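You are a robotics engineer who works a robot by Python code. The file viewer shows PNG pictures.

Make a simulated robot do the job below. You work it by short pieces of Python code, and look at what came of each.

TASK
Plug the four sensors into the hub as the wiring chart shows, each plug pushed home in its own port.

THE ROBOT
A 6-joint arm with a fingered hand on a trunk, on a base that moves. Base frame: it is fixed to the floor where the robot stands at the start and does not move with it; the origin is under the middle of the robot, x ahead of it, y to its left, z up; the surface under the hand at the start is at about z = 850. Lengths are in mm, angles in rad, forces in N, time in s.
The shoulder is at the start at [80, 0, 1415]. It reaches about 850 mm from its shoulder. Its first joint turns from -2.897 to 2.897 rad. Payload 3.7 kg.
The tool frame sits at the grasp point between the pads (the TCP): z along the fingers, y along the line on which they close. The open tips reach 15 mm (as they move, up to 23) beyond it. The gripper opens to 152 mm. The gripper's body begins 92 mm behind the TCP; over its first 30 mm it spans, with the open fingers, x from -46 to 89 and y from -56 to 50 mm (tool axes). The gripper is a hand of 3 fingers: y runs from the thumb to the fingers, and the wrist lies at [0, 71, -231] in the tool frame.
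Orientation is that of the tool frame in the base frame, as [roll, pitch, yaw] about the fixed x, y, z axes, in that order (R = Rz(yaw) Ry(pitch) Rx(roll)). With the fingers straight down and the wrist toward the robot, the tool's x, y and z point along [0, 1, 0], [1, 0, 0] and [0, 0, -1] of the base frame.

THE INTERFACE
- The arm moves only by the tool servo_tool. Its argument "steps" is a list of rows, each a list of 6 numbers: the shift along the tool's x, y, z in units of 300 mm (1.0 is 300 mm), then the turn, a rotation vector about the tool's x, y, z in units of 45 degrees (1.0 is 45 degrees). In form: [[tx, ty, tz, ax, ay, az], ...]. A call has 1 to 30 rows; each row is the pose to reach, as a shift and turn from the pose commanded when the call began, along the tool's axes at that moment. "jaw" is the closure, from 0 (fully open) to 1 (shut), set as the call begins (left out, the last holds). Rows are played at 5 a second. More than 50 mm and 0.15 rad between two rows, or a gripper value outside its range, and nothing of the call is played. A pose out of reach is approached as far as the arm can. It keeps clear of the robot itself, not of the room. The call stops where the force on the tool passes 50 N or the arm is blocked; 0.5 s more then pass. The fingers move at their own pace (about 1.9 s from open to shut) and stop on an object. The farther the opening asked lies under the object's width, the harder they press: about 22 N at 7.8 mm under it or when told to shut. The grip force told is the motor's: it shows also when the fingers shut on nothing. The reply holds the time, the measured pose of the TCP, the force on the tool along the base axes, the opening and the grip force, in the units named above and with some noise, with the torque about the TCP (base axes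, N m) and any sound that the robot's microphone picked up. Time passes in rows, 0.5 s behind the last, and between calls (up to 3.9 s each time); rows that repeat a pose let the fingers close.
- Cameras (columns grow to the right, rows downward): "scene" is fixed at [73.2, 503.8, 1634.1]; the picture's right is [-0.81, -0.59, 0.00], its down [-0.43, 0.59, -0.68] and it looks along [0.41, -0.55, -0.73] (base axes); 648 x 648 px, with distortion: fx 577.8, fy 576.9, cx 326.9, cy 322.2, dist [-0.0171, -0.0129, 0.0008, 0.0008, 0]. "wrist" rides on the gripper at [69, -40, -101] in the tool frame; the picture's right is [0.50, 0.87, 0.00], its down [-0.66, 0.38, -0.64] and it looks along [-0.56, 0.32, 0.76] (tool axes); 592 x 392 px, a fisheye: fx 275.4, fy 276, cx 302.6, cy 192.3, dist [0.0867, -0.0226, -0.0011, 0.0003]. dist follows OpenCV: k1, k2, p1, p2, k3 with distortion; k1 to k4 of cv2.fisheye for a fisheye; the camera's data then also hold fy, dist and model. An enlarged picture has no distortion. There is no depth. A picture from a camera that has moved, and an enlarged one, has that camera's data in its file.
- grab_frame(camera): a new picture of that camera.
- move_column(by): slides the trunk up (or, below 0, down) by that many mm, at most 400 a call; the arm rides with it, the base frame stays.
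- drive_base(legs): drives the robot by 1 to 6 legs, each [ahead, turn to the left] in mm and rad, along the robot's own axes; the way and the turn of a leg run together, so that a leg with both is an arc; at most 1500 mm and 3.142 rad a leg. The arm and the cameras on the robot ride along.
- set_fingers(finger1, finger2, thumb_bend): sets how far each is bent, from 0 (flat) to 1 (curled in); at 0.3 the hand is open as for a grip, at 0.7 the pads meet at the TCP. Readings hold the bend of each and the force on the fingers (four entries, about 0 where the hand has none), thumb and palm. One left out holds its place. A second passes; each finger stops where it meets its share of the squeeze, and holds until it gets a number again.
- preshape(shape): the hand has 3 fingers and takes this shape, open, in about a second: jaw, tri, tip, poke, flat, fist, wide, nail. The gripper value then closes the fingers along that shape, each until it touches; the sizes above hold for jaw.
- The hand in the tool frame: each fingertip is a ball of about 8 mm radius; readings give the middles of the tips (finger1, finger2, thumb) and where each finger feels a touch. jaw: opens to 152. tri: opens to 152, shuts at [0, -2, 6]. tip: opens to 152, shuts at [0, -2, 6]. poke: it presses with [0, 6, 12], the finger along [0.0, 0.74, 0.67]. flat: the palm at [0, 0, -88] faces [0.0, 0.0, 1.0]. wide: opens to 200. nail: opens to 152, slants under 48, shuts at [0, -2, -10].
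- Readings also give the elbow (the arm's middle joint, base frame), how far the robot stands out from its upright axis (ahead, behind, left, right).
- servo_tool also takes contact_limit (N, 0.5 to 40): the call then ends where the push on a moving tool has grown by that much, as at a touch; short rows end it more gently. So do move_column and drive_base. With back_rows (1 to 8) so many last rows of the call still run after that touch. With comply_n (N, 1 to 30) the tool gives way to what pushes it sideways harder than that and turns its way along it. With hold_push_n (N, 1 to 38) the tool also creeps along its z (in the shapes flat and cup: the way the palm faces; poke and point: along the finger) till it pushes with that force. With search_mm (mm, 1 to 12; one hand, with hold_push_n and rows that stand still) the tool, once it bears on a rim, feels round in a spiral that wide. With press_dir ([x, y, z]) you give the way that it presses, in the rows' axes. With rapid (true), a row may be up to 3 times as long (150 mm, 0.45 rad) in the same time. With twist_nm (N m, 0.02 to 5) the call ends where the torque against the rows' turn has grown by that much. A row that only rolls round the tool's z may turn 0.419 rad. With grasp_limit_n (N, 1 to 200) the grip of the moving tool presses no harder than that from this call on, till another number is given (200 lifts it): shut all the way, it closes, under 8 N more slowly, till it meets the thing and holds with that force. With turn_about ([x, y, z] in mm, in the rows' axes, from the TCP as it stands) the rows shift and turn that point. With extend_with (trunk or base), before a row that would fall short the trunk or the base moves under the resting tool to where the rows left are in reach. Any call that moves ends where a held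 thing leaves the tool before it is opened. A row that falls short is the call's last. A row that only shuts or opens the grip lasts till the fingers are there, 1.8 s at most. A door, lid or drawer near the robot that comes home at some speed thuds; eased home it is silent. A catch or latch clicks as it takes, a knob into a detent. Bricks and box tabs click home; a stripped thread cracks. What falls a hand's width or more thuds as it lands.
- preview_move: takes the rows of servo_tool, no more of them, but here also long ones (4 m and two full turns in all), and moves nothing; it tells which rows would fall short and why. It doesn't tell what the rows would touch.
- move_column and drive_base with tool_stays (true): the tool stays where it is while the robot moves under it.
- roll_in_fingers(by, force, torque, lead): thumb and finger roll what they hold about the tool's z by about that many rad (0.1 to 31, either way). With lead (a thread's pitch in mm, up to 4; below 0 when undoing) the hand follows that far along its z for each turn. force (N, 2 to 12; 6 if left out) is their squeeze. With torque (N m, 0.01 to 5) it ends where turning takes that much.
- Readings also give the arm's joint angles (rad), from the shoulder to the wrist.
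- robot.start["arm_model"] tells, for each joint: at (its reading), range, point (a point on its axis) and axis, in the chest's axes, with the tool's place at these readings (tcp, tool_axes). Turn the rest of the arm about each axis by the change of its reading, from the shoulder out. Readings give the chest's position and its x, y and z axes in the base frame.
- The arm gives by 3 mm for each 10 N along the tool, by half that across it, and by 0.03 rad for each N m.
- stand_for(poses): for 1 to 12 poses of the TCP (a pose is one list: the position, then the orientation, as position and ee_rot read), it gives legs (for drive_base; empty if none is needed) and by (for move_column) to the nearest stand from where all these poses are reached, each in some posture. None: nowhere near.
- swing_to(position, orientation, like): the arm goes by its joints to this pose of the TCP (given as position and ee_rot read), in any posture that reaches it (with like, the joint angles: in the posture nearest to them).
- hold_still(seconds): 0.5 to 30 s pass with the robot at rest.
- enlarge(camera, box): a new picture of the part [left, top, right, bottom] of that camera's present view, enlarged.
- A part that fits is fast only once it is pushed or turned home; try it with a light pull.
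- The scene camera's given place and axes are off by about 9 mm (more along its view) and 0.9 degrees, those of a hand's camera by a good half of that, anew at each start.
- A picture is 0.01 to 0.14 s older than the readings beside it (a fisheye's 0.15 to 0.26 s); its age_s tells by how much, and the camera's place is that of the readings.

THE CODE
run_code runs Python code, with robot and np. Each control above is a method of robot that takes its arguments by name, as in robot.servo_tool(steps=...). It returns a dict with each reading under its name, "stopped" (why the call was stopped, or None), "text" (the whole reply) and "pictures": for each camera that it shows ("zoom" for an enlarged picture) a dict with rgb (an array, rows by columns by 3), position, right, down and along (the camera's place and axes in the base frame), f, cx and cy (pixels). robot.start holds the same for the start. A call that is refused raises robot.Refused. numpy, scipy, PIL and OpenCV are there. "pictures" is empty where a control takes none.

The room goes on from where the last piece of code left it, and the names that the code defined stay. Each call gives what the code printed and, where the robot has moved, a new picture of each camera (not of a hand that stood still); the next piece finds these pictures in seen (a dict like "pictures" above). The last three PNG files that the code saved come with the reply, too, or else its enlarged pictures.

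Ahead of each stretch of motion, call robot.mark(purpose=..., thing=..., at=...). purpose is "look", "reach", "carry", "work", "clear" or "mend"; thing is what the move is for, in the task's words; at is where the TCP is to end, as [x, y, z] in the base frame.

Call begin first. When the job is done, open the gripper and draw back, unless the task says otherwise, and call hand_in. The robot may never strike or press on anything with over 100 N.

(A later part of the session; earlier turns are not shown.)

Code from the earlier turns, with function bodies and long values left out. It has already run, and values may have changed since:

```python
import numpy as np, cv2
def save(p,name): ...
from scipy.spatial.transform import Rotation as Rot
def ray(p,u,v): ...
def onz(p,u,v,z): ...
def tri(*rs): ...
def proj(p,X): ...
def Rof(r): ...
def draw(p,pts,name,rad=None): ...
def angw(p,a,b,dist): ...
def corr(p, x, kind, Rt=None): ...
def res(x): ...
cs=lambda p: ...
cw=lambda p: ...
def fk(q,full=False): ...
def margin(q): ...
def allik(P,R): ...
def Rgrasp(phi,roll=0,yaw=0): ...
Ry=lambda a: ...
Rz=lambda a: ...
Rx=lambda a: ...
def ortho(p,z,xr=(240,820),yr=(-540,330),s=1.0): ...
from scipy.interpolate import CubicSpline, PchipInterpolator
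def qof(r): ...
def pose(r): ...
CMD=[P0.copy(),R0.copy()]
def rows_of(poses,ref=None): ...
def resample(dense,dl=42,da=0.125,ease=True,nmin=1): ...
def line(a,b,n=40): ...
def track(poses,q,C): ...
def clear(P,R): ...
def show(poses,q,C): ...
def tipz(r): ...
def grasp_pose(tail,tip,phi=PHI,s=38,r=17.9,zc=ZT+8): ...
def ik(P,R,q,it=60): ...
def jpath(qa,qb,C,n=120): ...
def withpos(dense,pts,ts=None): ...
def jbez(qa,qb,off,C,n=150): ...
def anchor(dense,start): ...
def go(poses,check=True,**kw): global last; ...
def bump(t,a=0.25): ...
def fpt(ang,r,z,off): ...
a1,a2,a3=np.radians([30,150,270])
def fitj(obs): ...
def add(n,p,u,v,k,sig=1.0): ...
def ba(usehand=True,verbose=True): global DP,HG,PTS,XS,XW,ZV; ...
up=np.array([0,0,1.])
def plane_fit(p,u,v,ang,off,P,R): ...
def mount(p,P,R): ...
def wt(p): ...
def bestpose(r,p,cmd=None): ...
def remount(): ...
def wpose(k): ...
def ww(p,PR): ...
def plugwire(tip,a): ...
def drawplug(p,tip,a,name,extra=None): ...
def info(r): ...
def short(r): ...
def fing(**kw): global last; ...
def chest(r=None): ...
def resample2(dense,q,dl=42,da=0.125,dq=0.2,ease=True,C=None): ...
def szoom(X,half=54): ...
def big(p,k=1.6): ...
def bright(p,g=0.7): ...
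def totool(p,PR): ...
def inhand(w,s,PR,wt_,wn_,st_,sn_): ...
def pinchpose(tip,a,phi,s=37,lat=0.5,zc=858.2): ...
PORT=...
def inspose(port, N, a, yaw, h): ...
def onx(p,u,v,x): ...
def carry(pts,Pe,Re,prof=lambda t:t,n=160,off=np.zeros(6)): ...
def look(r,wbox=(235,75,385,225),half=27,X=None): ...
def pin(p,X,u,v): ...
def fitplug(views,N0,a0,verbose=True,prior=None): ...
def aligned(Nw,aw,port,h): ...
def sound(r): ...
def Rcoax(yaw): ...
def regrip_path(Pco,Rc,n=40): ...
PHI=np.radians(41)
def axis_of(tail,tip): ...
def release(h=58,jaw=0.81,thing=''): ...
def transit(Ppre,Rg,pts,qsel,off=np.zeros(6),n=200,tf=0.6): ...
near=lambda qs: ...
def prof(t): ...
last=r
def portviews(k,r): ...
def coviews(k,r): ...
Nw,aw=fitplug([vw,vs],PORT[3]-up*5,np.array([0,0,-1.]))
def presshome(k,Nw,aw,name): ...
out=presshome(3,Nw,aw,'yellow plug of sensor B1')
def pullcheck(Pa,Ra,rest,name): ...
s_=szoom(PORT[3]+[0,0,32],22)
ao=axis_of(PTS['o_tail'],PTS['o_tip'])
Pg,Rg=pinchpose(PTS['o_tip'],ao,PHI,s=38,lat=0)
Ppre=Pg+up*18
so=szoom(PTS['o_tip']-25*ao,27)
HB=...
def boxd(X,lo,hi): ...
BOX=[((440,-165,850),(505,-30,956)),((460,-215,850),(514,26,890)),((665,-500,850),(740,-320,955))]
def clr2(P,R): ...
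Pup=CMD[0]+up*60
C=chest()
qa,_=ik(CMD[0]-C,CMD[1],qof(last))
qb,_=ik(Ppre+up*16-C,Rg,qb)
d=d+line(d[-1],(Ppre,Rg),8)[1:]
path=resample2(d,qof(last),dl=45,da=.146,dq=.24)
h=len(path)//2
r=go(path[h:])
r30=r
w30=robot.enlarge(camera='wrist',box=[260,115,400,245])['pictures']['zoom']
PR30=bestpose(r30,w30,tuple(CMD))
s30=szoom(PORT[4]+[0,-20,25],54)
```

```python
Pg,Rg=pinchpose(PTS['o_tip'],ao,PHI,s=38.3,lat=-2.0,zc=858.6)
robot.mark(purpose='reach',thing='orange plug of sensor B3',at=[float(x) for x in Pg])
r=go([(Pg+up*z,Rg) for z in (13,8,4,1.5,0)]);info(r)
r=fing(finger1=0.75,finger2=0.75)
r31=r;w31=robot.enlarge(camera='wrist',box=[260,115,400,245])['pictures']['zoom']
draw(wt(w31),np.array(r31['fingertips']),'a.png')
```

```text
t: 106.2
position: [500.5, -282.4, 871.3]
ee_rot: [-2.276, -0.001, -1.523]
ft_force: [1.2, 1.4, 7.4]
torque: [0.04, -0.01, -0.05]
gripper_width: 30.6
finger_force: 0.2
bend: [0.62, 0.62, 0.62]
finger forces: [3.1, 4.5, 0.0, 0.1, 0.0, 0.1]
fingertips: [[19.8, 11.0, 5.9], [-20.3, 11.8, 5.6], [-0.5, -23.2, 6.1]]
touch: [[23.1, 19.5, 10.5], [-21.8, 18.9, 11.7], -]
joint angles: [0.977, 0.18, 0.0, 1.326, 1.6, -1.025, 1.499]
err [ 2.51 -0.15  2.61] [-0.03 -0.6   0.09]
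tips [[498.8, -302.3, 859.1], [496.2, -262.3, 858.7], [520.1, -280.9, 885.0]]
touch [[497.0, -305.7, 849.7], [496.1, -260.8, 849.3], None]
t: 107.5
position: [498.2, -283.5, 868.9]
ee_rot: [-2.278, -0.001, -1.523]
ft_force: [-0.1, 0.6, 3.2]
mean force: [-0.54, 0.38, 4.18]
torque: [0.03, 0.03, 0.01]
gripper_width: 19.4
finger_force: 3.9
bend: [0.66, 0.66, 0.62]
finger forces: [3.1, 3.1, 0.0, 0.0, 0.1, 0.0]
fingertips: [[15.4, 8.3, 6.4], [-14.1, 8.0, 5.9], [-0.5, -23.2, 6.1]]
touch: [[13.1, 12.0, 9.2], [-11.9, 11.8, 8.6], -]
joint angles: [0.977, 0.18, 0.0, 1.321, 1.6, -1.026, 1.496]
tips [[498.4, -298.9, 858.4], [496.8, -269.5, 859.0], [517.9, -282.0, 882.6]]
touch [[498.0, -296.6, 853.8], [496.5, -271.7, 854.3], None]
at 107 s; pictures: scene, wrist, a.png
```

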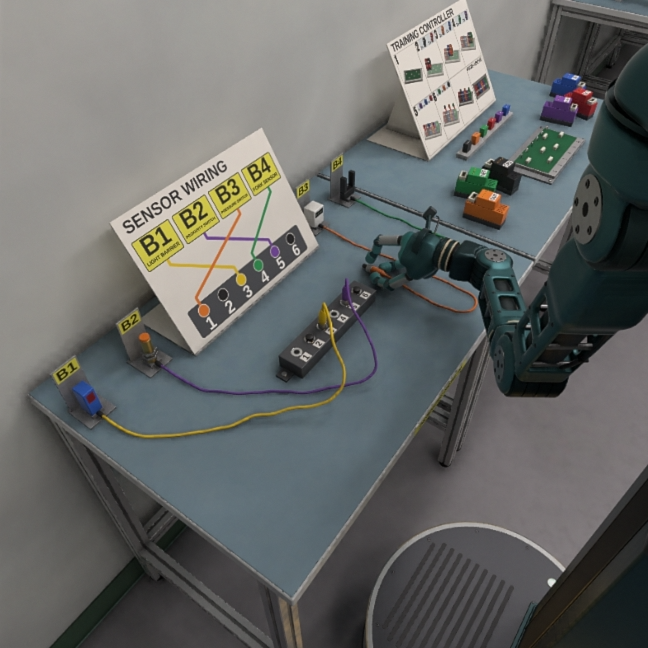

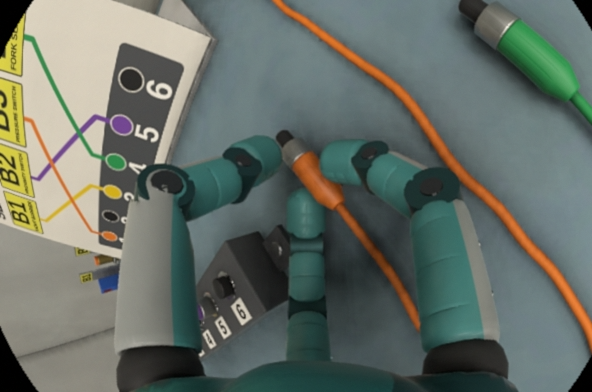

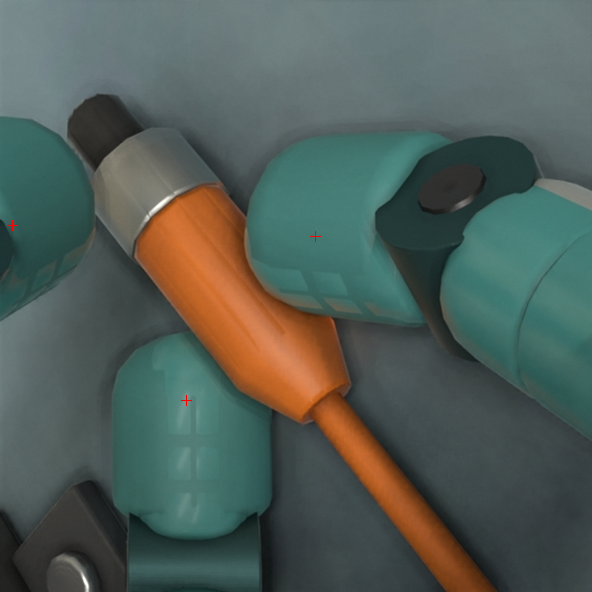

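```python
r=fing(finger1=0.76,finger2=0.76)
ff=r['finger forces'];assert min(ff[:2])>6
ph=np.radians(47);a_h=np.array([0,-np.sin(ph),np.cos(ph)]);N_h=np.array([0,-20.4,34.6])
Pe,Re=inspose(PORT[1],N_h,a_h,np.radians(45),13)
robot.mark(purpose='carry',thing='orange plug of sensor B3 to port 1',at=[float(x) for x in Pe])
r=robot.move_column(by=48);last=r;short(r);info(r);print(r['chest position'])
r32=r;w32=robot.enlarge(camera='wrist',box=[260,115,400,245])['pictures']['zoom'];PR32=bestpose(r32,w32)
CMD[0]=CMD[0]+up*48;print(PR32[0]-CMD[0])
draw(wt(w32),np.array(r32['fingertips']),'a.png')
d=carry([(462,-258,940),(425,-190,960),(412,-90,963),(428,-5,960),(466,14,946)],Pe,Re,prof=lambda t:t-0.03*np.sin(np.pi*t))
path=resample2(d,qof(last),dl=22,da=.11,dq=.17);print(len(path));Q=show(path,qof(last),chest())
print(np.array([np.r_[P+R@N_h,P+R@np.array([0,-22.6,8]),P+R@fpt(a1,55,-42,0),P+R@fpt(a2,55,-42,0)] for P,R in path]).round(0))
print(robot.preview_move(steps=rows_of(path+[(Pe-up*24,Re)]))['text'])
```

```text
t: 108.4
position: [499.6, -284.3, 867.9]
ee_rot: [-2.278, -0.002, -1.525]
ft_force: [0.1, -1.0, 3.0]
mean force: [-0.69, -0.62, 2.98]
torque: [-0.06, 0.01, 0.01]
gripper_width: 18.3
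finger_force: 10.4
bend: [0.67, 0.67, 0.62]
finger forces: [12.2, 9.6, 0.1, 0.0, 0.0, 0.1]
fingertips: [[13.6, 8.9, 5.3], [-11.9, 7.4, 6.0], [-0.5, -23.2, 6.1]]
touch: [[9.4, 8.7, 7.2], [-7.7, 8.2, 5.5], -]
joint angles: [0.977, 0.18, 0.0, 1.319, 1.6, -1.025, 1.492]
tips [[498.5, -298.0, 857.7], [498.8, -272.4, 858.4], [519.3, -282.9, 881.6]]
touch [[499.9, -293.7, 856.6], [498.1, -276.7, 858.1], None]
t: 109.6
position: [498.4, -281.4, 916.3]
ee_rot: [-2.28, 0.001, -1.523]
ft_force: [-1.2, 0.1, 0.4]
torque: [0.02, 0.01, -0.01]
gripper_width: 18.3
finger_force: 9.1
bend: [0.67, 0.67, 0.62]
finger forces: [9.1, 9.1, 0.1, 0.0, 0.1, 0.0]
fingertips: [[13.6, 8.9, 5.3], [-11.9, 7.4, 6.0], [-0.5, -23.2, 6.1]]
touch: [[7.7, 7.9, 6.3], [-7.7, 6.6, 6.7], -]
joint angles: [0.976, 0.176, 0.0, 1.328, 1.595, -1.023, 1.503]
tips [[497.3, -295.1, 906.1], [497.6, -269.5, 906.8], [518.1, -280.0, 929.9]]
touch [[498.4, -289.1, 906.2], [498.8, -273.7, 906.9], None]
[0.0, 0.5, 1392.6]
[ 0.43  0.8  -2.13]
22
[ 491. -279.  924.] z [ 0.73  0.07 -0.68] q [ 0.99  0.18  1.39  1.52 -1.08  1.6 ] e0.000 m0.92 clr 45 143
[ 478. -271.  937.] z [ 0.68  0.13 -0.72] q [ 1.02  0.19  1.47  1.42 -1.21  1.73] e0.000 m0.80 clr 59 161
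[ 466. -261.  949.] z [ 0.62  0.18 -0.77] q [ 1.03  0.21  1.55  1.34 -1.33  1.83] e0.000 m0.67 clr 70 178
[ 455. -247.  958.] z [ 0.54  0.22 -0.81] q [ 1.02  0.22  1.61  1.28 -1.45  1.92] e0.000 m0.56 clr 79 192
[ 445. -231.  964.] z [ 0.46  0.25 -0.85] q [ 1.    0.23  1.68  1.22 -1.55  1.99] e0.000 m0.46 clr 85 204
[ 436. -211.  968.] z [ 0.38  0.27 -0.89] q [ 0.96  0.24  1.74  1.17 -1.63  2.06] e0.000 m0.37 clr 89 214
[ 430. -191.  970.] z [ 0.29  0.28 -0.92] q [ 0.9   0.24  1.79  1.11 -1.71  2.12] e0.000 m0.29 clr 91 221
[ 425. -170.  972.] z [ 0.19  0.27 -0.94] q [ 0.83  0.25  1.83  1.05 -1.78  2.18] e0.000 m0.23 clr 92 226
[ 422. -149.  972.] z [ 0.1   0.25 -0.96] q [ 0.75  0.25  1.87  0.98 -1.84  2.24] e0.000 m0.17 clr 92 227
[ 421. -128.  972.] z [ 0.    0.21 -0.98] q [ 0.66  0.26  1.89  0.91 -1.89  2.29] e0.000 m0.11 clr 92 217
[ 420. -107.  971.] z [-0.09  0.16 -0.98] q [ 0.56  0.27  1.9   0.83 -1.94  2.34] e0.000 m0.07 clr 91 207
[419. -85. 971.] z [-0.17  0.11 -0.98] q [ 0.45  0.29  1.91  0.74 -1.98  2.38] e0.000 m0.03 clr 91 198
[419. -64. 970.] z [-0.24  0.04 -0.97] q [ 0.34  0.3   1.9   0.65 -2.01  2.43] e0.000 m-0.01 clr 91 189
[420. -42. 970.] z [-0.31 -0.03 -0.95] q [ 0.23  0.32  1.87  0.55 -2.04  2.47] e0.000 m-0.03 clr 90 180
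[424. -21. 968.] z [-0.37 -0.11 -0.92] q [ 0.12  0.36  1.82  0.45 -2.05  2.5 ] e0.000 m-0.04 clr 89 169
[433.  -2. 965.] z [-0.42 -0.19 -0.89] q [ 0.02  0.41  1.71  0.34 -2.04  2.53] e0.000 m-0.04 clr 85 153
[447.  13. 959.] z [-0.46 -0.28 -0.85] q [-0.07  0.47  1.57  0.24 -2.01  2.54] e0.000 m-0.00 clr 80 132
[463.  21. 953.] z [-0.48 -0.35 -0.8 ] q [-0.12  0.54  1.4   0.15 -1.95  2.54] e0.000 m0.05 clr 74 111
[478.  21. 945.] z [-0.5  -0.41 -0.76] q [-0.16  0.6   1.24  0.07 -1.89  2.53] e0.000 m0.12 clr 67 92
[490.  16. 938.] z [-0.51 -0.47 -0.72] q [-0.17  0.66  1.07 -0.01 -1.81  2.53] e0.000 m0.20 clr 59 75
[497.  11. 933.] z [-0.52 -0.5  -0.69] q [-0.18  0.7   0.96 -0.05 -1.76  2.53] e0.000 m0.25 clr 54 65
[500.   8. 931.] z [-0.52 -0.52 -0.68] q [-0.18  0.72  0.91 -0.07 -1.73  2.53] e0.000 m0.28 clr 52 61
[[ 530. -275.  915.  513. -277.  935.  446. -331.  932.  438. -236.  932.]
 [ 516. -264.  926.  500. -267.  947.  439. -327.  948.  422. -233.  949.]
 [ 503. -251.  935.  488. -255.  957.  432. -320.  963.  407. -228.  965.]
 [ 489. -235.  942.  476. -240.  965.  426. -309.  974.  395. -219.  978.]
 [ 477. -215.  946.  466. -221.  969.  423. -293.  983.  384. -206.  988.]
 [ 466. -194.  947.  457. -201.  971.  420. -275.  989.  376. -191.  996.]
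 [ 456. -172.  947.  450. -179.  972.  420. -255.  994.  371. -174. 1003.]
 [ 448. -151.  945.  445. -157.  971.  422. -235.  997.  368. -156. 1008.]
 [ 442. -129.  943.  441. -135.  969.  425. -213. 1000.  368. -138. 1013.]
 [ 437. -108.  941.  438. -113.  967.  429. -190. 1001.  369. -118. 1017.]
 [ 432.  -88.  938.  436.  -91.  964.  434. -167. 1003.  372.  -97. 1020.]
 [ 428.  -67.  936.  434.  -69.  962.  438. -143. 1004.  374.  -74. 1022.]
 [ 425.  -48.  934.  432.  -47.  960.  442. -118. 1006.  377.  -51. 1025.]
 [ 423.  -29.  932.  432.  -26.  957.  447.  -94. 1007.  382.  -28. 1026.]
 [ 424.  -10.  930.  435.   -6.  953.  455.  -69. 1007.  389.   -3. 1025.]
 [ 430.    5.  926.  443.   12.  948.  468.  -46. 1005.  401.   20. 1022.]
 [ 443.   17.  920.  456.   26.  941.  485.  -27. 1002.  418.   39. 1016.]
 [ 457.   21.  913.  471.   32.  933.  503.  -15.  997.  436.   52. 1008.]
 [ 471.   19.  906.  485.   31.  925.  519.  -11.  991.  451.   56.  999.]
 [ 483.   10.  899.  497.   24.  916.  532.  -13.  985.  465.   55.  989.]
 [ 489.    3.  894.  504.   18.  911.  539.  -15.  981.  472.   52.  982.]
 [ 492.    0.  892.  507.   15.  909.  543.  -17.  979.  475.   51.  979.]]
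would fall short: row 14, 15, 16 (row 14: joint 5 at its end (1 is at the shoulder); short by 10.0 mm and 0.052 rad; another posture of the arm reaches the last pose; with extend_with the robot looks for a place from which the rows are in reach)
fingertips at the last pose, as now bent (base frame): [[503.0, -7.0, 908.0], [486.0, 10.0, 907.0], [509.0, 17.0, 885.0]]
at 110 s; pictures: scene, wrist, a.png
```

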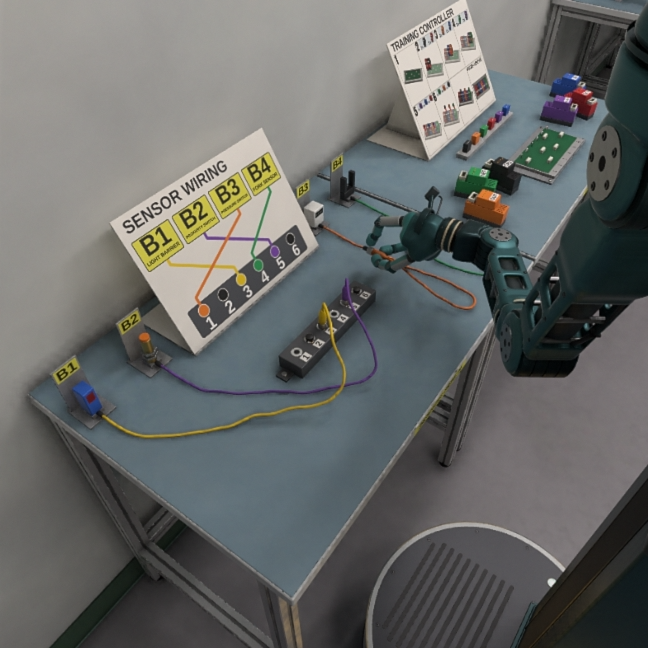

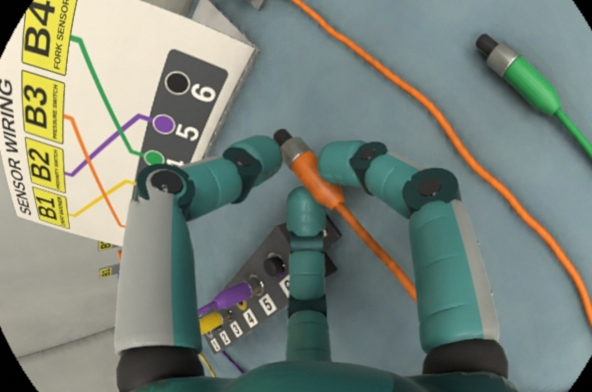

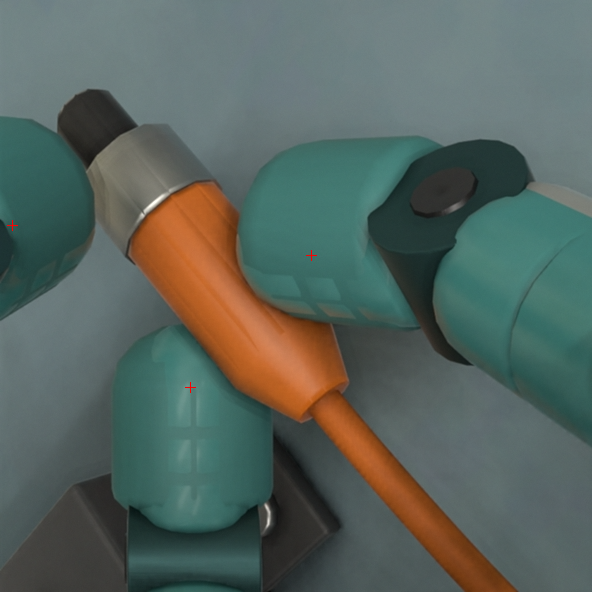

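```python
CMD[0]=CMD[0]-up*1.5
d=carry([(458,-258,940),(418,-190,960),(411,-90,960),(431,-5,955),(468,13,943)],Pe,Re,prof=lambda t:t-0.085*np.sin(np.pi*t))
path=resample2(d,qof(last),dl=22,da=.11,dq=.17);Q=track(path,qof(last),chest());print(len(path),min(margin(q[:6]) for q in Q))
print(np.array([P+R@N_h for P,R in path]).round(0).tolist())
r=go(path);info(r)
pw,ps,PR=portviews(1,r)
```

```text
22 -0.011137519203526569
[[530.0, -276.0, 914.0], [514.0, -265.0, 926.0], [499.0, -252.0, 936.0], [484.0, -235.0, 944.0], [471.0, -215.0, 948.0], [459.0, -194.0, 949.0], [450.0, -172.0, 949.0], [443.0, -149.0, 947.0], [438.0, -127.0, 944.0], [435.0, -105.0, 941.0], [432.0, -84.0, 938.0], [429.0, -63.0, 934.0], [426.0, -43.0, 932.0], [425.0, -25.0, 929.0], [427.0, -8.0, 925.0], [433.0, 6.0, 921.0], [445.0, 16.0, 916.0], [459.0, 21.0, 910.0], [471.0, 19.0, 904.0], [483.0, 10.0, 898.0], [490.0, 3.0, 894.0], [492.0, 0.0, 892.0]]
t: 114.4
position: [501.6, 8.8, 932.1]
ee_rot: [2.327, -0.003, -0.787]
ft_force: [0.1, 0.0, 0.1]
torque: [0.04, 0.0, 0.0]
gripper_width: 18.3
finger_force: 8.5
bend: [0.67, 0.67, 0.62]
finger forces: [9.1, 9.2, 0.0, 0.1, 0.1, 0.0]
fingertips: [[13.6, 8.9, 5.3], [-11.9, 7.4, 6.0], [-0.5, -23.2, 6.1]]
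touch: [[7.8, 9.1, 4.8], [-6.9, 7.5, 5.5], -]
joint angles: [-0.183, 0.716, 0.0, 0.923, -0.07, -1.733, 2.532]
err [1.14 0.34 1.48] [ 0.11 -0.35 -0.09]
tips [[504.1, -7.9, 935.0], [486.5, 10.6, 933.3], [509.4, 17.2, 911.0]]
touch [[500.2, -3.6, 935.4], [490.2, 7.2, 933.8], None]
port px [[190.75 269.36]] [[489.57 717.32]]
at 114 s; pictures: scene, wrist, a.png, b.png
```

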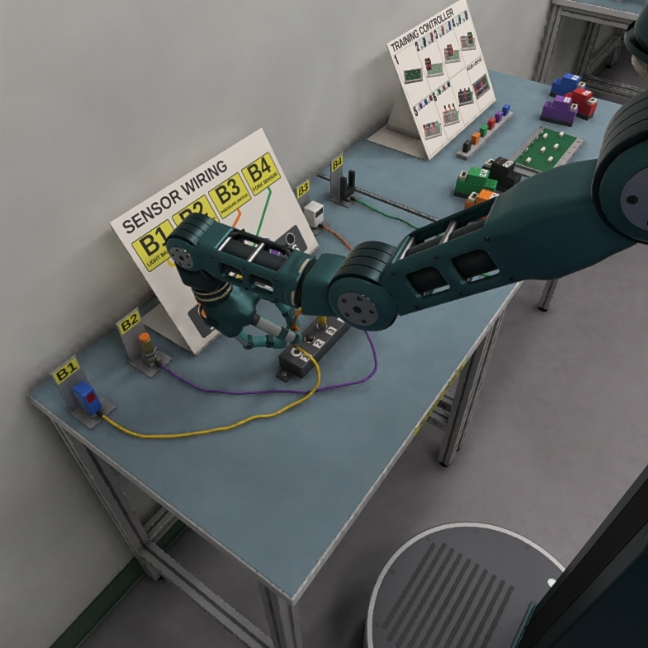

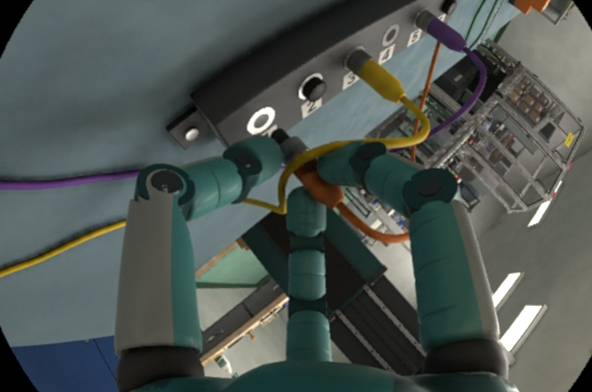

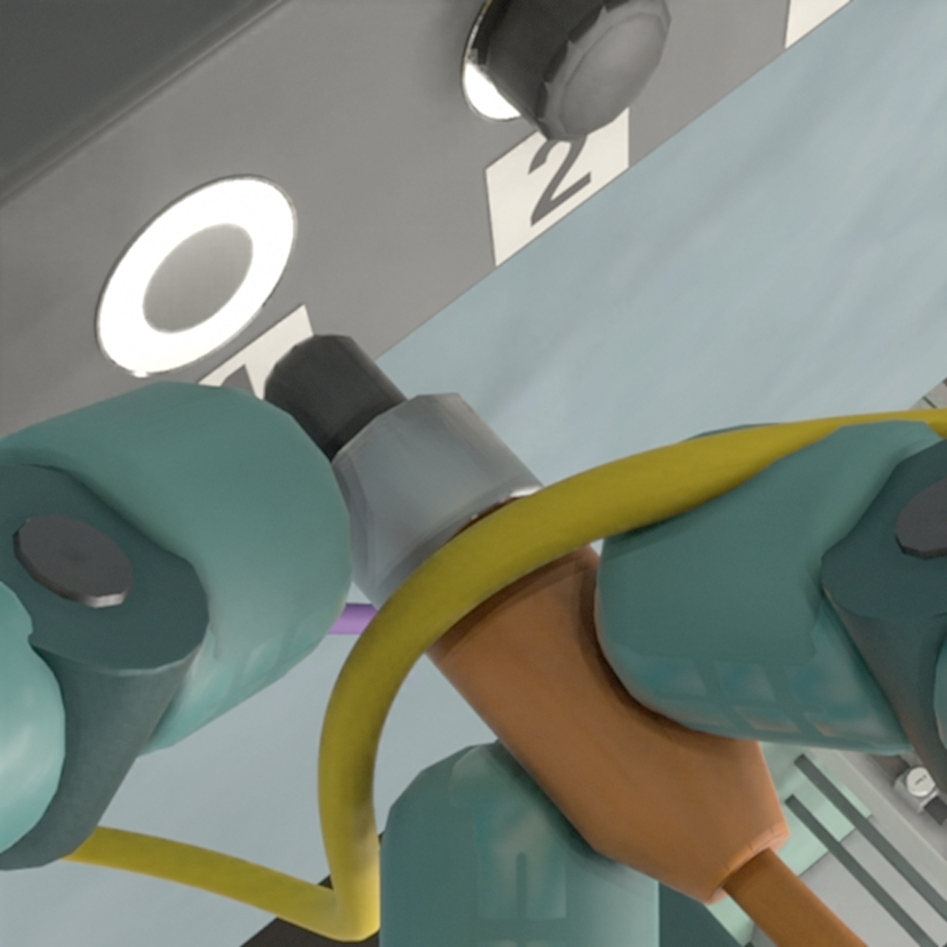

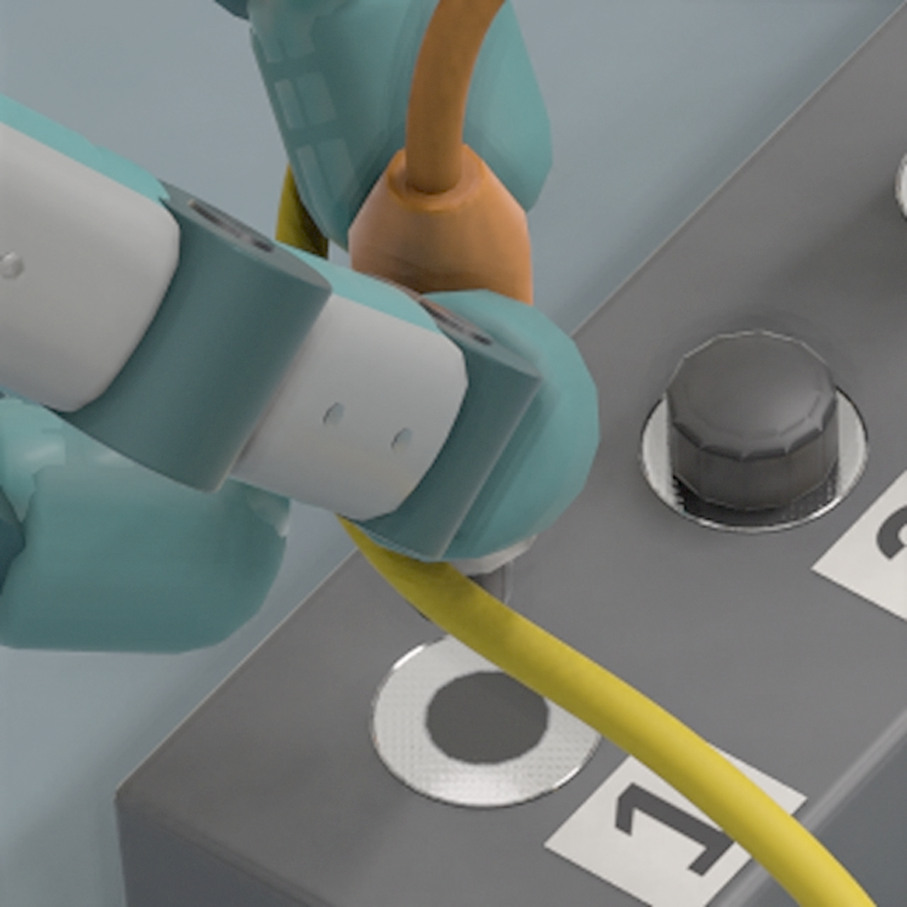

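```python
Ph,Rh=CMD[0].copy(),CMD[1].copy()
Pt=Ph+[-4,0,52]
robot.mark(purpose='mend',thing='yellow cable hooked on the orange plug',at=[float(x) for x in Pt])
path=[(Ph+np.array(v,float),Rh) for v in [(-2,0,3),(-6,0,9),(-9,0,17),(-10,0,26),(-9,0,35),(-7,0,43),(-5,0,49),(-4,0,52)]]
r=go(path);info(r)
w=robot.enlarge(camera='wrist',box=[150,10,450,290])['pictures']['zoom'];save(bright(w),'a.png')
s=szoom(PORT[1]+[-10,0,30],54);save(bright(s),'b.png')
```

```text
t: 116.5
position: [497.0, 8.4, 984.2]
ee_rot: [2.323, -0.001, -0.789]
ft_force: [0.2, -0.6, -0.5]
torque: [0.02, -0.04, -0.01]
gripper_width: 18.3
finger_force: 9.5
bend: [0.67, 0.67, 0.62]
finger forces: [9.1, 9.2, 0.0, 0.0, 0.0, 0.0]
fingertips: [[13.6, 8.9, 5.3], [-11.9, 7.4, 6.0], [-0.5, -23.2, 6.1]]
touch: [[8.3, 8.3, 5.7], [-7.6, 6.8, 6.1], -]
joint angles: [-0.183, 0.71, 0.0, 1.129, -0.075, -1.937, 2.519]
err [ 0.54 -0.06  1.58] [ 0.03 -0.11 -0.21]
tips [[499.5, -8.3, 987.1], [481.9, 10.2, 985.5], [504.8, 16.8, 963.1]]
touch [[495.9, -4.4, 986.4], [485.2, 7.4, 985.0], None]
at 117 s; pictures: scene, wrist, a.png, b.png
```

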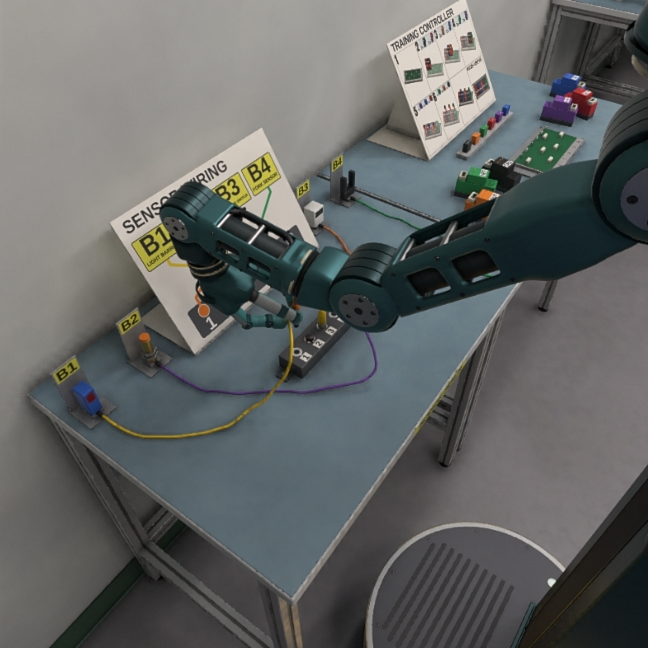

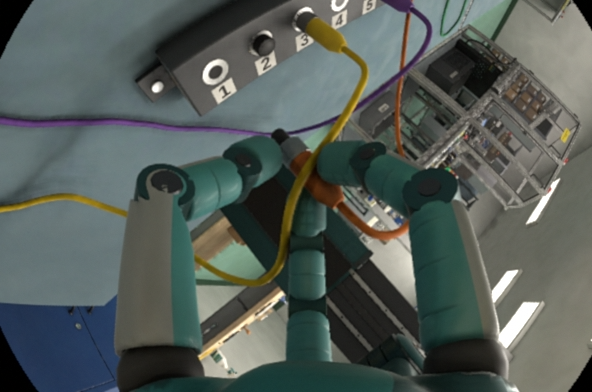

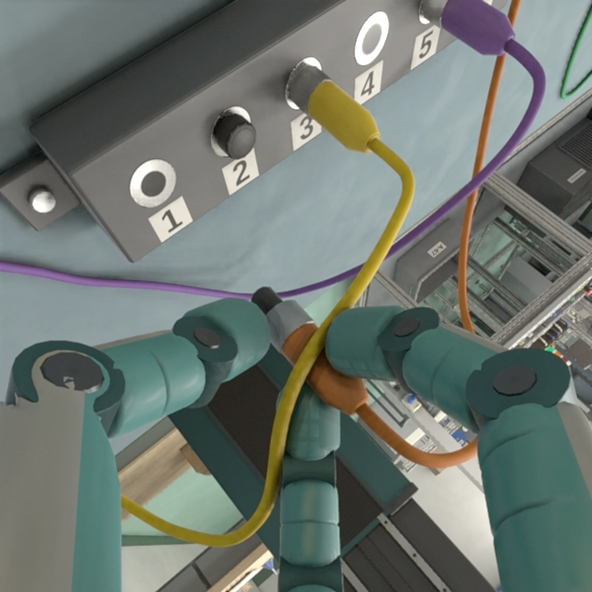

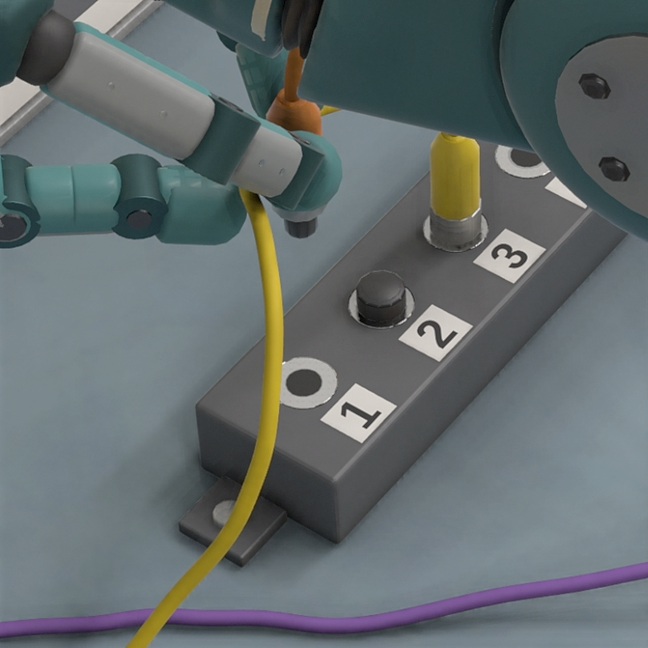

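```python
C=chest();print(C,last['trunk travel left (down, up)'])
def nosepose(N,dp,yaw=45):
    ax=np.array([np.sin(np.radians(yaw)),-np.cos(np.radians(yaw)),0])
    R=Rot.from_rotvec(ax*np.radians(dp)).as_matrix()@inspose(PORT[1],N_h,a_h,np.radians(yaw),0)[1]
    return np.array(N,float)-R@N_h,R
for N in [(415,8,900),(415,8,935),(420,8,965),(455,5,965),(492,0,960)]:
    o=[]
    for dp in (0,10,20,30):
        P,R=nosepose(N,dp);q,e=ik(P-C,R,qof(last));q2,e=ik(P-C-up*70,R,qof(last));o.append((dp,round(q[4],2),round(q2[4],2),(R@a_h).round(2).tolist()[0]))
    print(N,o)
w=robot.enlarge(camera='wrist',box=[240,110,380,300])['pictures']['zoom'];save(big(bright(w),1.4),'a.png')
s=szoom(np.array([490,5,970.]),24);save(big(bright(s),1.3),'b.png')
```

```text
[  -0.    1. 1393.] [-756.0, 84.0]
(415, 8, 900) [(0, np.float64(-1.98), np.float64(-1.73), -0.0), (10, np.float64(-1.98), np.float64(-1.73), 0.12), (20, np.float64(-1.93), np.float64(-1.69), 0.24), (30, np.float64(-1.86), np.float64(-1.61), 0.35)]
(415, 8, 935) [(0, np.float64(-2.1), np.float64(-1.86), -0.0), (10, np.float64(-2.09), np.float64(-1.85), 0.12), (20, np.float64(-2.06), np.float64(-1.81), 0.24), (30, np.float64(-1.99), np.float64(-1.74), 0.35)]
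(420, 8, 965) [(0, np.float64(-2.19), np.float64(-1.96), -0.0), (10, np.float64(-2.18), np.float64(-1.95), 0.12), (20, np.float64(-2.15), np.float64(-1.91), 0.24), (30, np.float64(-2.09), np.float64(-1.84), 0.35)]
(455, 5, 965) [(0, np.float64(-2.1), np.float64(-1.87), -0.0), (10, np.float64(-2.11), np.float64(-1.88), 0.12), (20, np.float64(-2.09), np.float64(-1.86), 0.24), (30, np.float64(-2.03), np.float64(-1.8), 0.35)]
(492, 0, 960) [(0, np.float64(-1.98), np.float64(-1.72), -0.0), (10, np.float64(-2.01), np.float64(-1.78), 0.12), (20, np.float64(-2.0), np.float64(-1.78), 0.24), (30, np.float64(-1.95), np.float64(-1.73), 0.35)]
at 117 s; pictures: a.png, b.png
```

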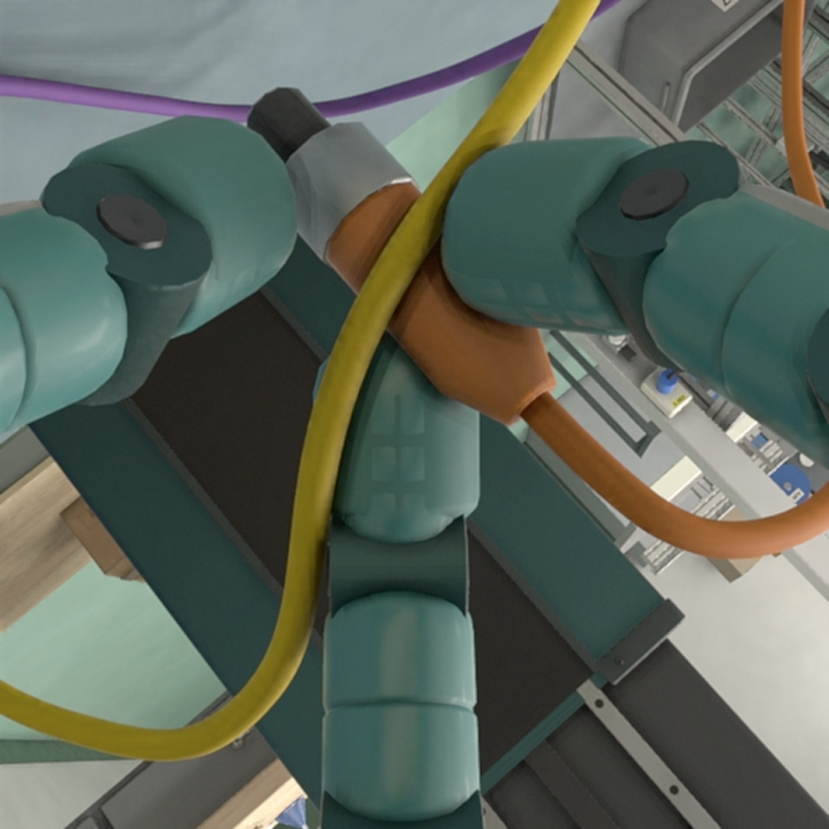

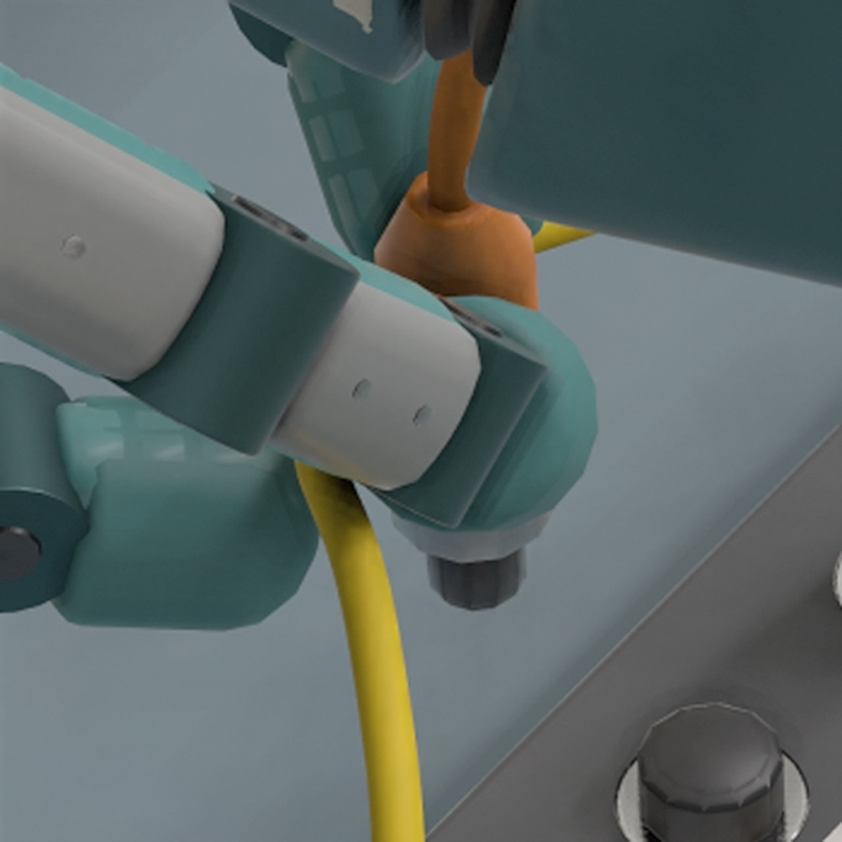

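```python
N0=CMD[0]+CMD[1]@N_h
pts=np.array([N0,(462,3,920),(440,6,905),(418,10,896)]);sp=CubicSpline([0,.42,.72,1],pts,bc_type='natural')
d=[nosepose(sp(t),8*t) for t in np.linspace(0,1,60)]
path=resample2(d,qof(last),dl=11,da=.1);Q=track(path,qof(last),chest());print(len(path),Q[:,4].round(2))
robot.mark(purpose='mend',thing='yellow cable, lay it back in front of the hub',at=[float(x) for x in path[-1][0]])
r=go(path);info(r)
r=fing(thumb_bend=0.47)
w=robot.enlarge(camera='wrist',box=[150,10,450,290])['pictures']['zoom'];save(bright(w),'a.png')
s=szoom(np.array([440,5,910.]),60);save(bright(s),'b.png')
```

```text
10 [-1.94 -1.94 -1.95 -1.95 -1.95 -1.95 -1.95 -1.96 -1.96 -1.96]
t: 118.9
position: [422.7, 13.3, 936.8]
ee_rot: [2.464, 0.005, -0.78]
ft_force: [0.6, 0.0, -0.2]
torque: [0.0, 0.0, 0.03]
gripper_width: 18.3
finger_force: 8.6
bend: [0.67, 0.67, 0.62]
finger forces: [9.3, 9.1, 0.0, 0.1, 0.1, 0.0]
fingertips: [[13.6, 8.9, 5.3], [-11.9, 7.4, 6.0], [-0.5, -23.2, 6.1]]
touch: [[7.8, 7.5, 5.1], [-7.3, 7.1, 5.9], -]
joint angles: [-0.187, 0.382, 0.0, 1.599, 0.016, -1.967, 2.545]
err [ 0.51 -0.89  1.07] [0.33 0.08 0.31]
tips [[425.2, -3.6, 938.2], [407.5, 14.9, 936.8], [432.3, 23.9, 917.5]]
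touch [[421.9, 1.4, 937.5], [411.0, 11.9, 936.7], None]
t: 119.8
position: [422.7, 13.3, 936.6]
ee_rot: [2.46, 0.005, -0.782]
ft_force: [0.1, -1.0, 0.5]
mean force: [0.16, -0.11, -0.23]
torque: [0.01, 0.0, 0.03]
gripper_width: 45.4
finger_force: 9.1
bend: [0.67, 0.67, 0.48]
finger forces: [9.2, 9.2, 0.1, 0.1, 0.0, 0.1]
fingertips: [[13.6, 8.9, 5.3], [-11.9, 7.4, 6.0], [0.3, -51.1, 6.9]]
touch: [[7.6, 7.8, 5.0], [-7.1, 6.5, 5.9], -]
joint angles: [-0.187, 0.382, 0.0, 1.595, 0.016, -1.967, 2.546]
tips [[425.1, -3.6, 938.0], [407.5, 14.9, 936.7], [447.7, 38.3, 899.0]]
touch [[421.6, 1.4, 937.6], [411.5, 12.1, 936.1], None]
at 120 s; pictures: scene, wrist, a.png, b.png
```

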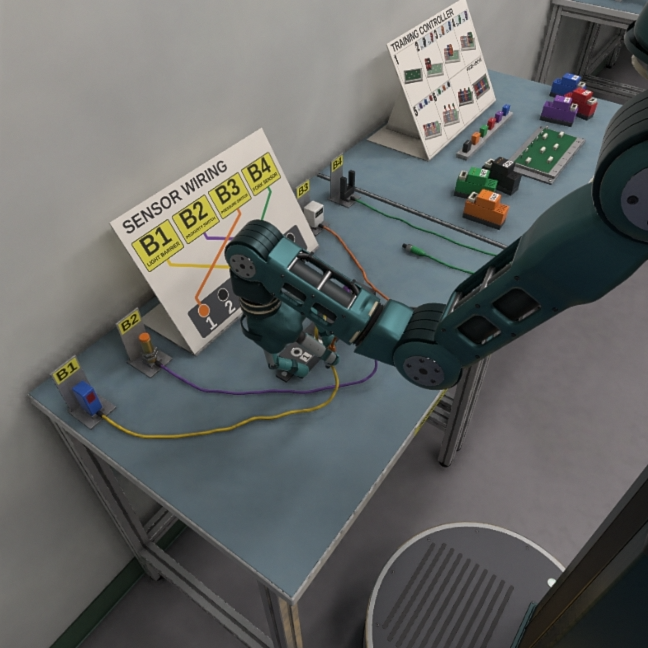

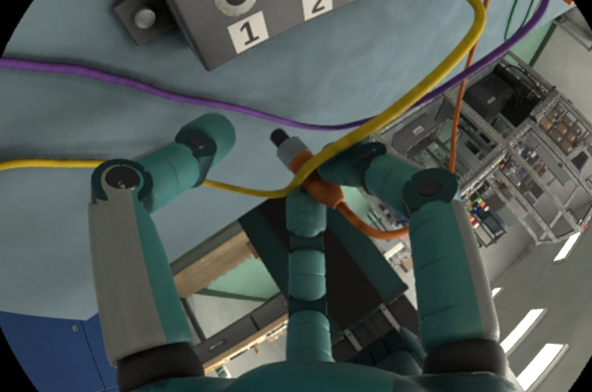

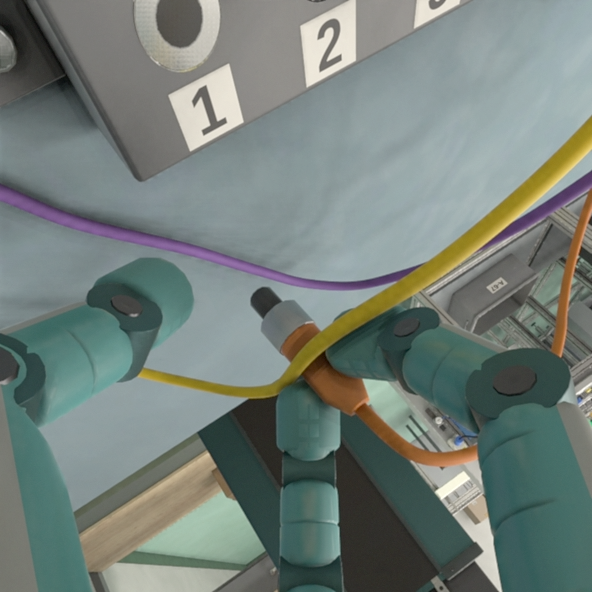

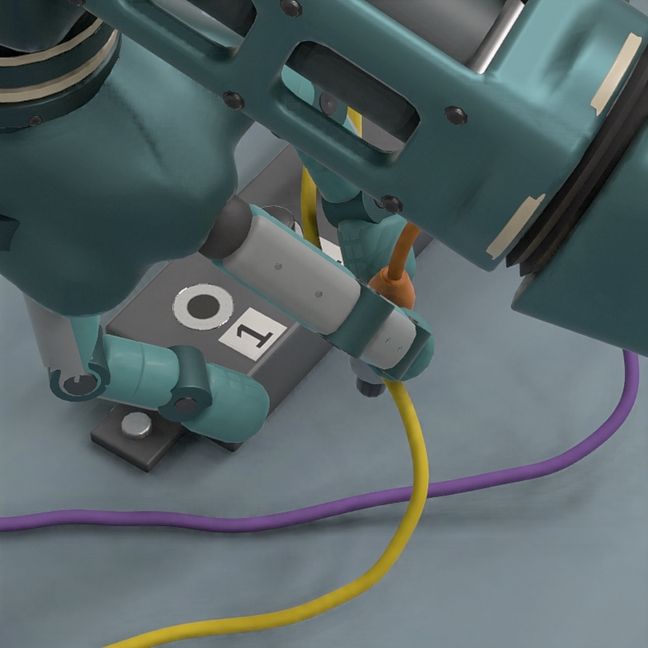

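```python
robot.mark(purpose='mend',thing='orange plug, lift it off the yellow cable',at=[float(x) for x in CMD[0]+up*68])
r=robot.move_column(by=68);last=r;short(r);info(r);print(r['chest position'])
w=robot.enlarge(camera='wrist',box=[150,10,450,290])['pictures']['zoom'];PRx=bestpose(r,w);pwx=ww(bright(w),PRx);save(pwx,'a.png')
print(PRx[0]-CMD[0])
s=szoom(np.array([440,5,930.]),66);psx=cs(bright(s));save(psx,'b.png')
```

```text
t: 121.2
position: [422.1, 13.6, 1005.8]
ee_rot: [2.46, 0.005, -0.782]
ft_force: [-0.1, -0.2, -0.8]
torque: [0.02, -0.01, 0.02]
gripper_width: 45.5
finger_force: 9.6
bend: [0.67, 0.67, 0.48]
finger forces: [9.2, 9.2, 0.0, 0.0, 0.0, 0.1]
fingertips: [[13.6, 8.9, 5.3], [-11.9, 7.4, 6.0], [0.3, -51.1, 6.9]]
touch: [[7.1, 8.8, 4.8], [-7.0, 6.4, 6.1], -]
joint angles: [-0.187, 0.379, 0.0, 1.588, 0.016, -1.955, 2.545]
tips [[424.5, -3.3, 1007.2], [406.9, 15.2, 1005.9], [447.1, 38.6, 968.2]]
touch [[420.2, 1.6, 1007.6], [410.9, 12.3, 1005.1], None]
[-0.2, 0.3, 1464.6]
[-0.47 -0.36 69.78]
at 122 s; pictures: scene, wrist, a.png, b.png
```

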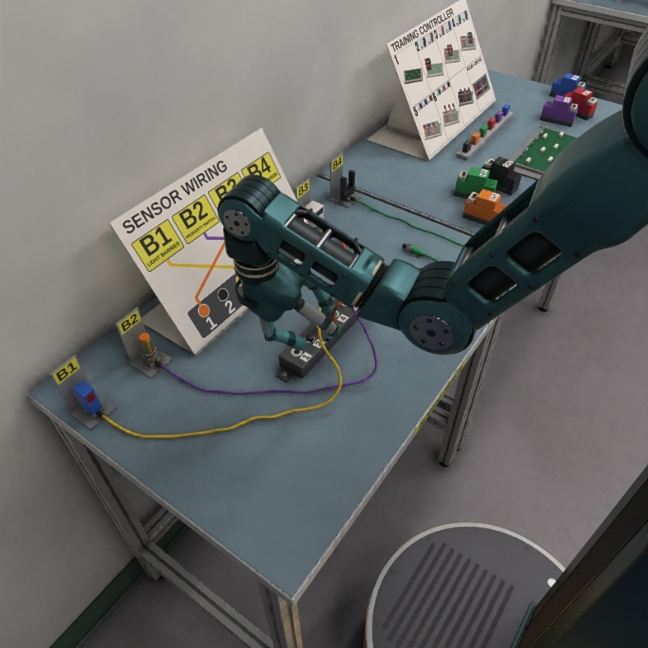

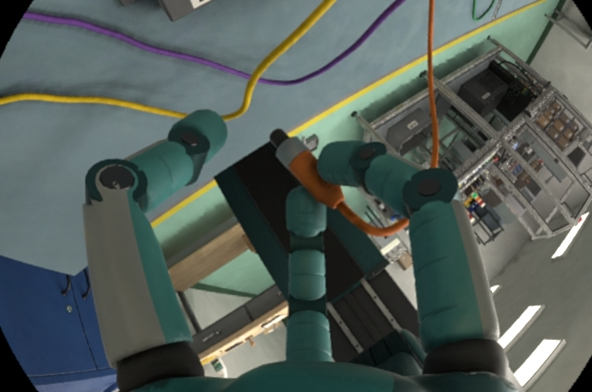

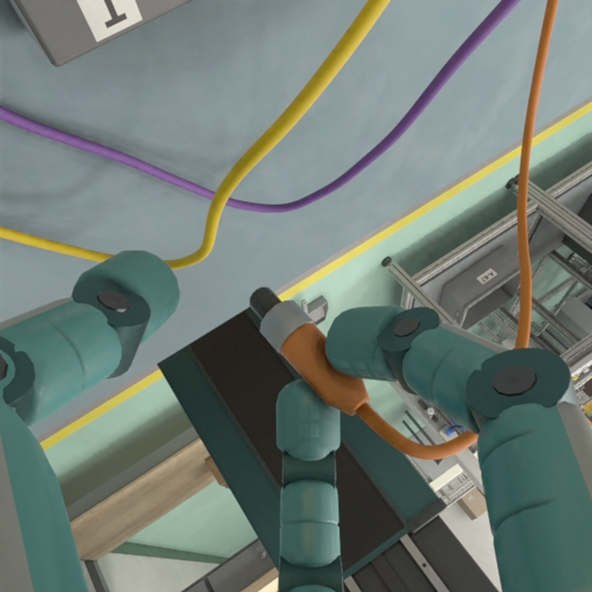

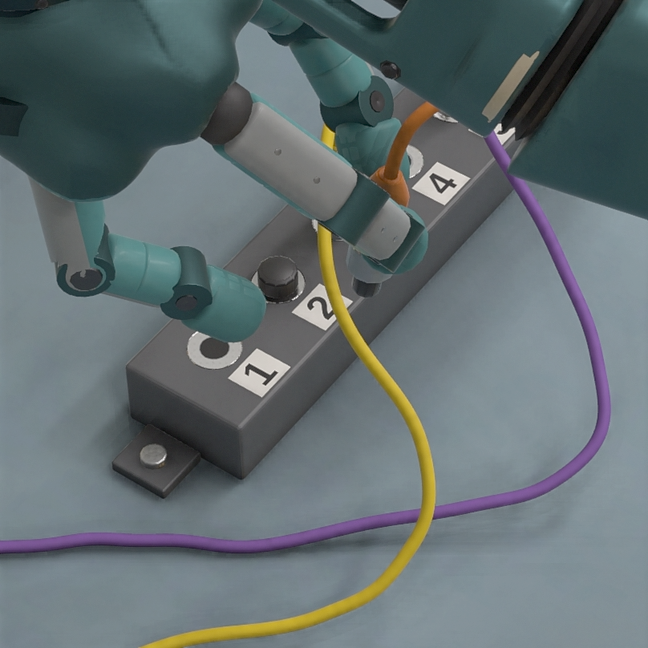

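```python
def curve3d(pa,A,pb,B):
    B=np.array(B,float);t=np.linspace(0,len(B)-1,400);Bs=np.stack([np.interp(t,np.arange(len(B)),B[:,i]) for i in (0,1)],1);RB=[ray(pb,*uv) for uv in Bs]
    for uv in A:
        ra=ray(pa,*uv);T=[tri(ra,rb) for rb in RB];e=np.array([x[1][0] for x in T])
        loc=[i for i in range(1,399) if e[i]<=e[i-1] and e[i]<=e[i+1] and e[i]<1.5];print(uv,[T[i][0].round(0).tolist() for i in loc])
curve3d(pwx,[(378,0),(340,55),(295,108),(250,157),(222,195),(211,230),(203,255),(175,265)],psx,[(329,130),(325,230),(330,280),(350,330),(385,378),(415,420),(428,470),(428,510),(412,555),(380,588),(330,612),(250,630)])
curve3d(pwx,[(513,0),(460,55),(410,120),(360,165),(310,198),(270,208)],psx,[(470,60),(492,135),(520,185),(560,255),(590,320),(604,400),(595,445),(560,478),(500,500),(430,513),(330,535)])
CMD[:]=[CMD[0]+up*69.5,CMD[1]]
w=robot.enlarge(camera='wrist',box=[245,85,355,215])['pictures']['zoom'];drawplug(big(bright(wt(w),.6)),N_h,a_h,'a.png')
```

```text
(378, 0) [[478.0, -50.0, 953.0]]
(340, 55) [[470.0, -38.0, 953.0]]
(295, 108) [[460.0, -24.0, 950.0]]
(250, 157) [[449.0, -10.0, 944.0]]
(222, 195) [[436.0, 1.0, 937.0]]
(211, 230) [[423.0, 9.0, 935.0]]
(203, 255) [[401.0, 13.0, 922.0]]
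(175, 265) [[385.0, 24.0, 903.0]]
(513, 0) [[456.0, -107.0, 949.0]]
(460, 55) [[442.0, -96.0, 942.0]]
(410, 120) [[420.0, -83.0, 934.0]]
(360, 165) [[392.0, -73.0, 915.0]]
(310, 198) [[368.0, -57.0, 893.0]]
(270, 208) [[360.0, -39.0, 877.0]]
at 122 s; pictures: a.png
```

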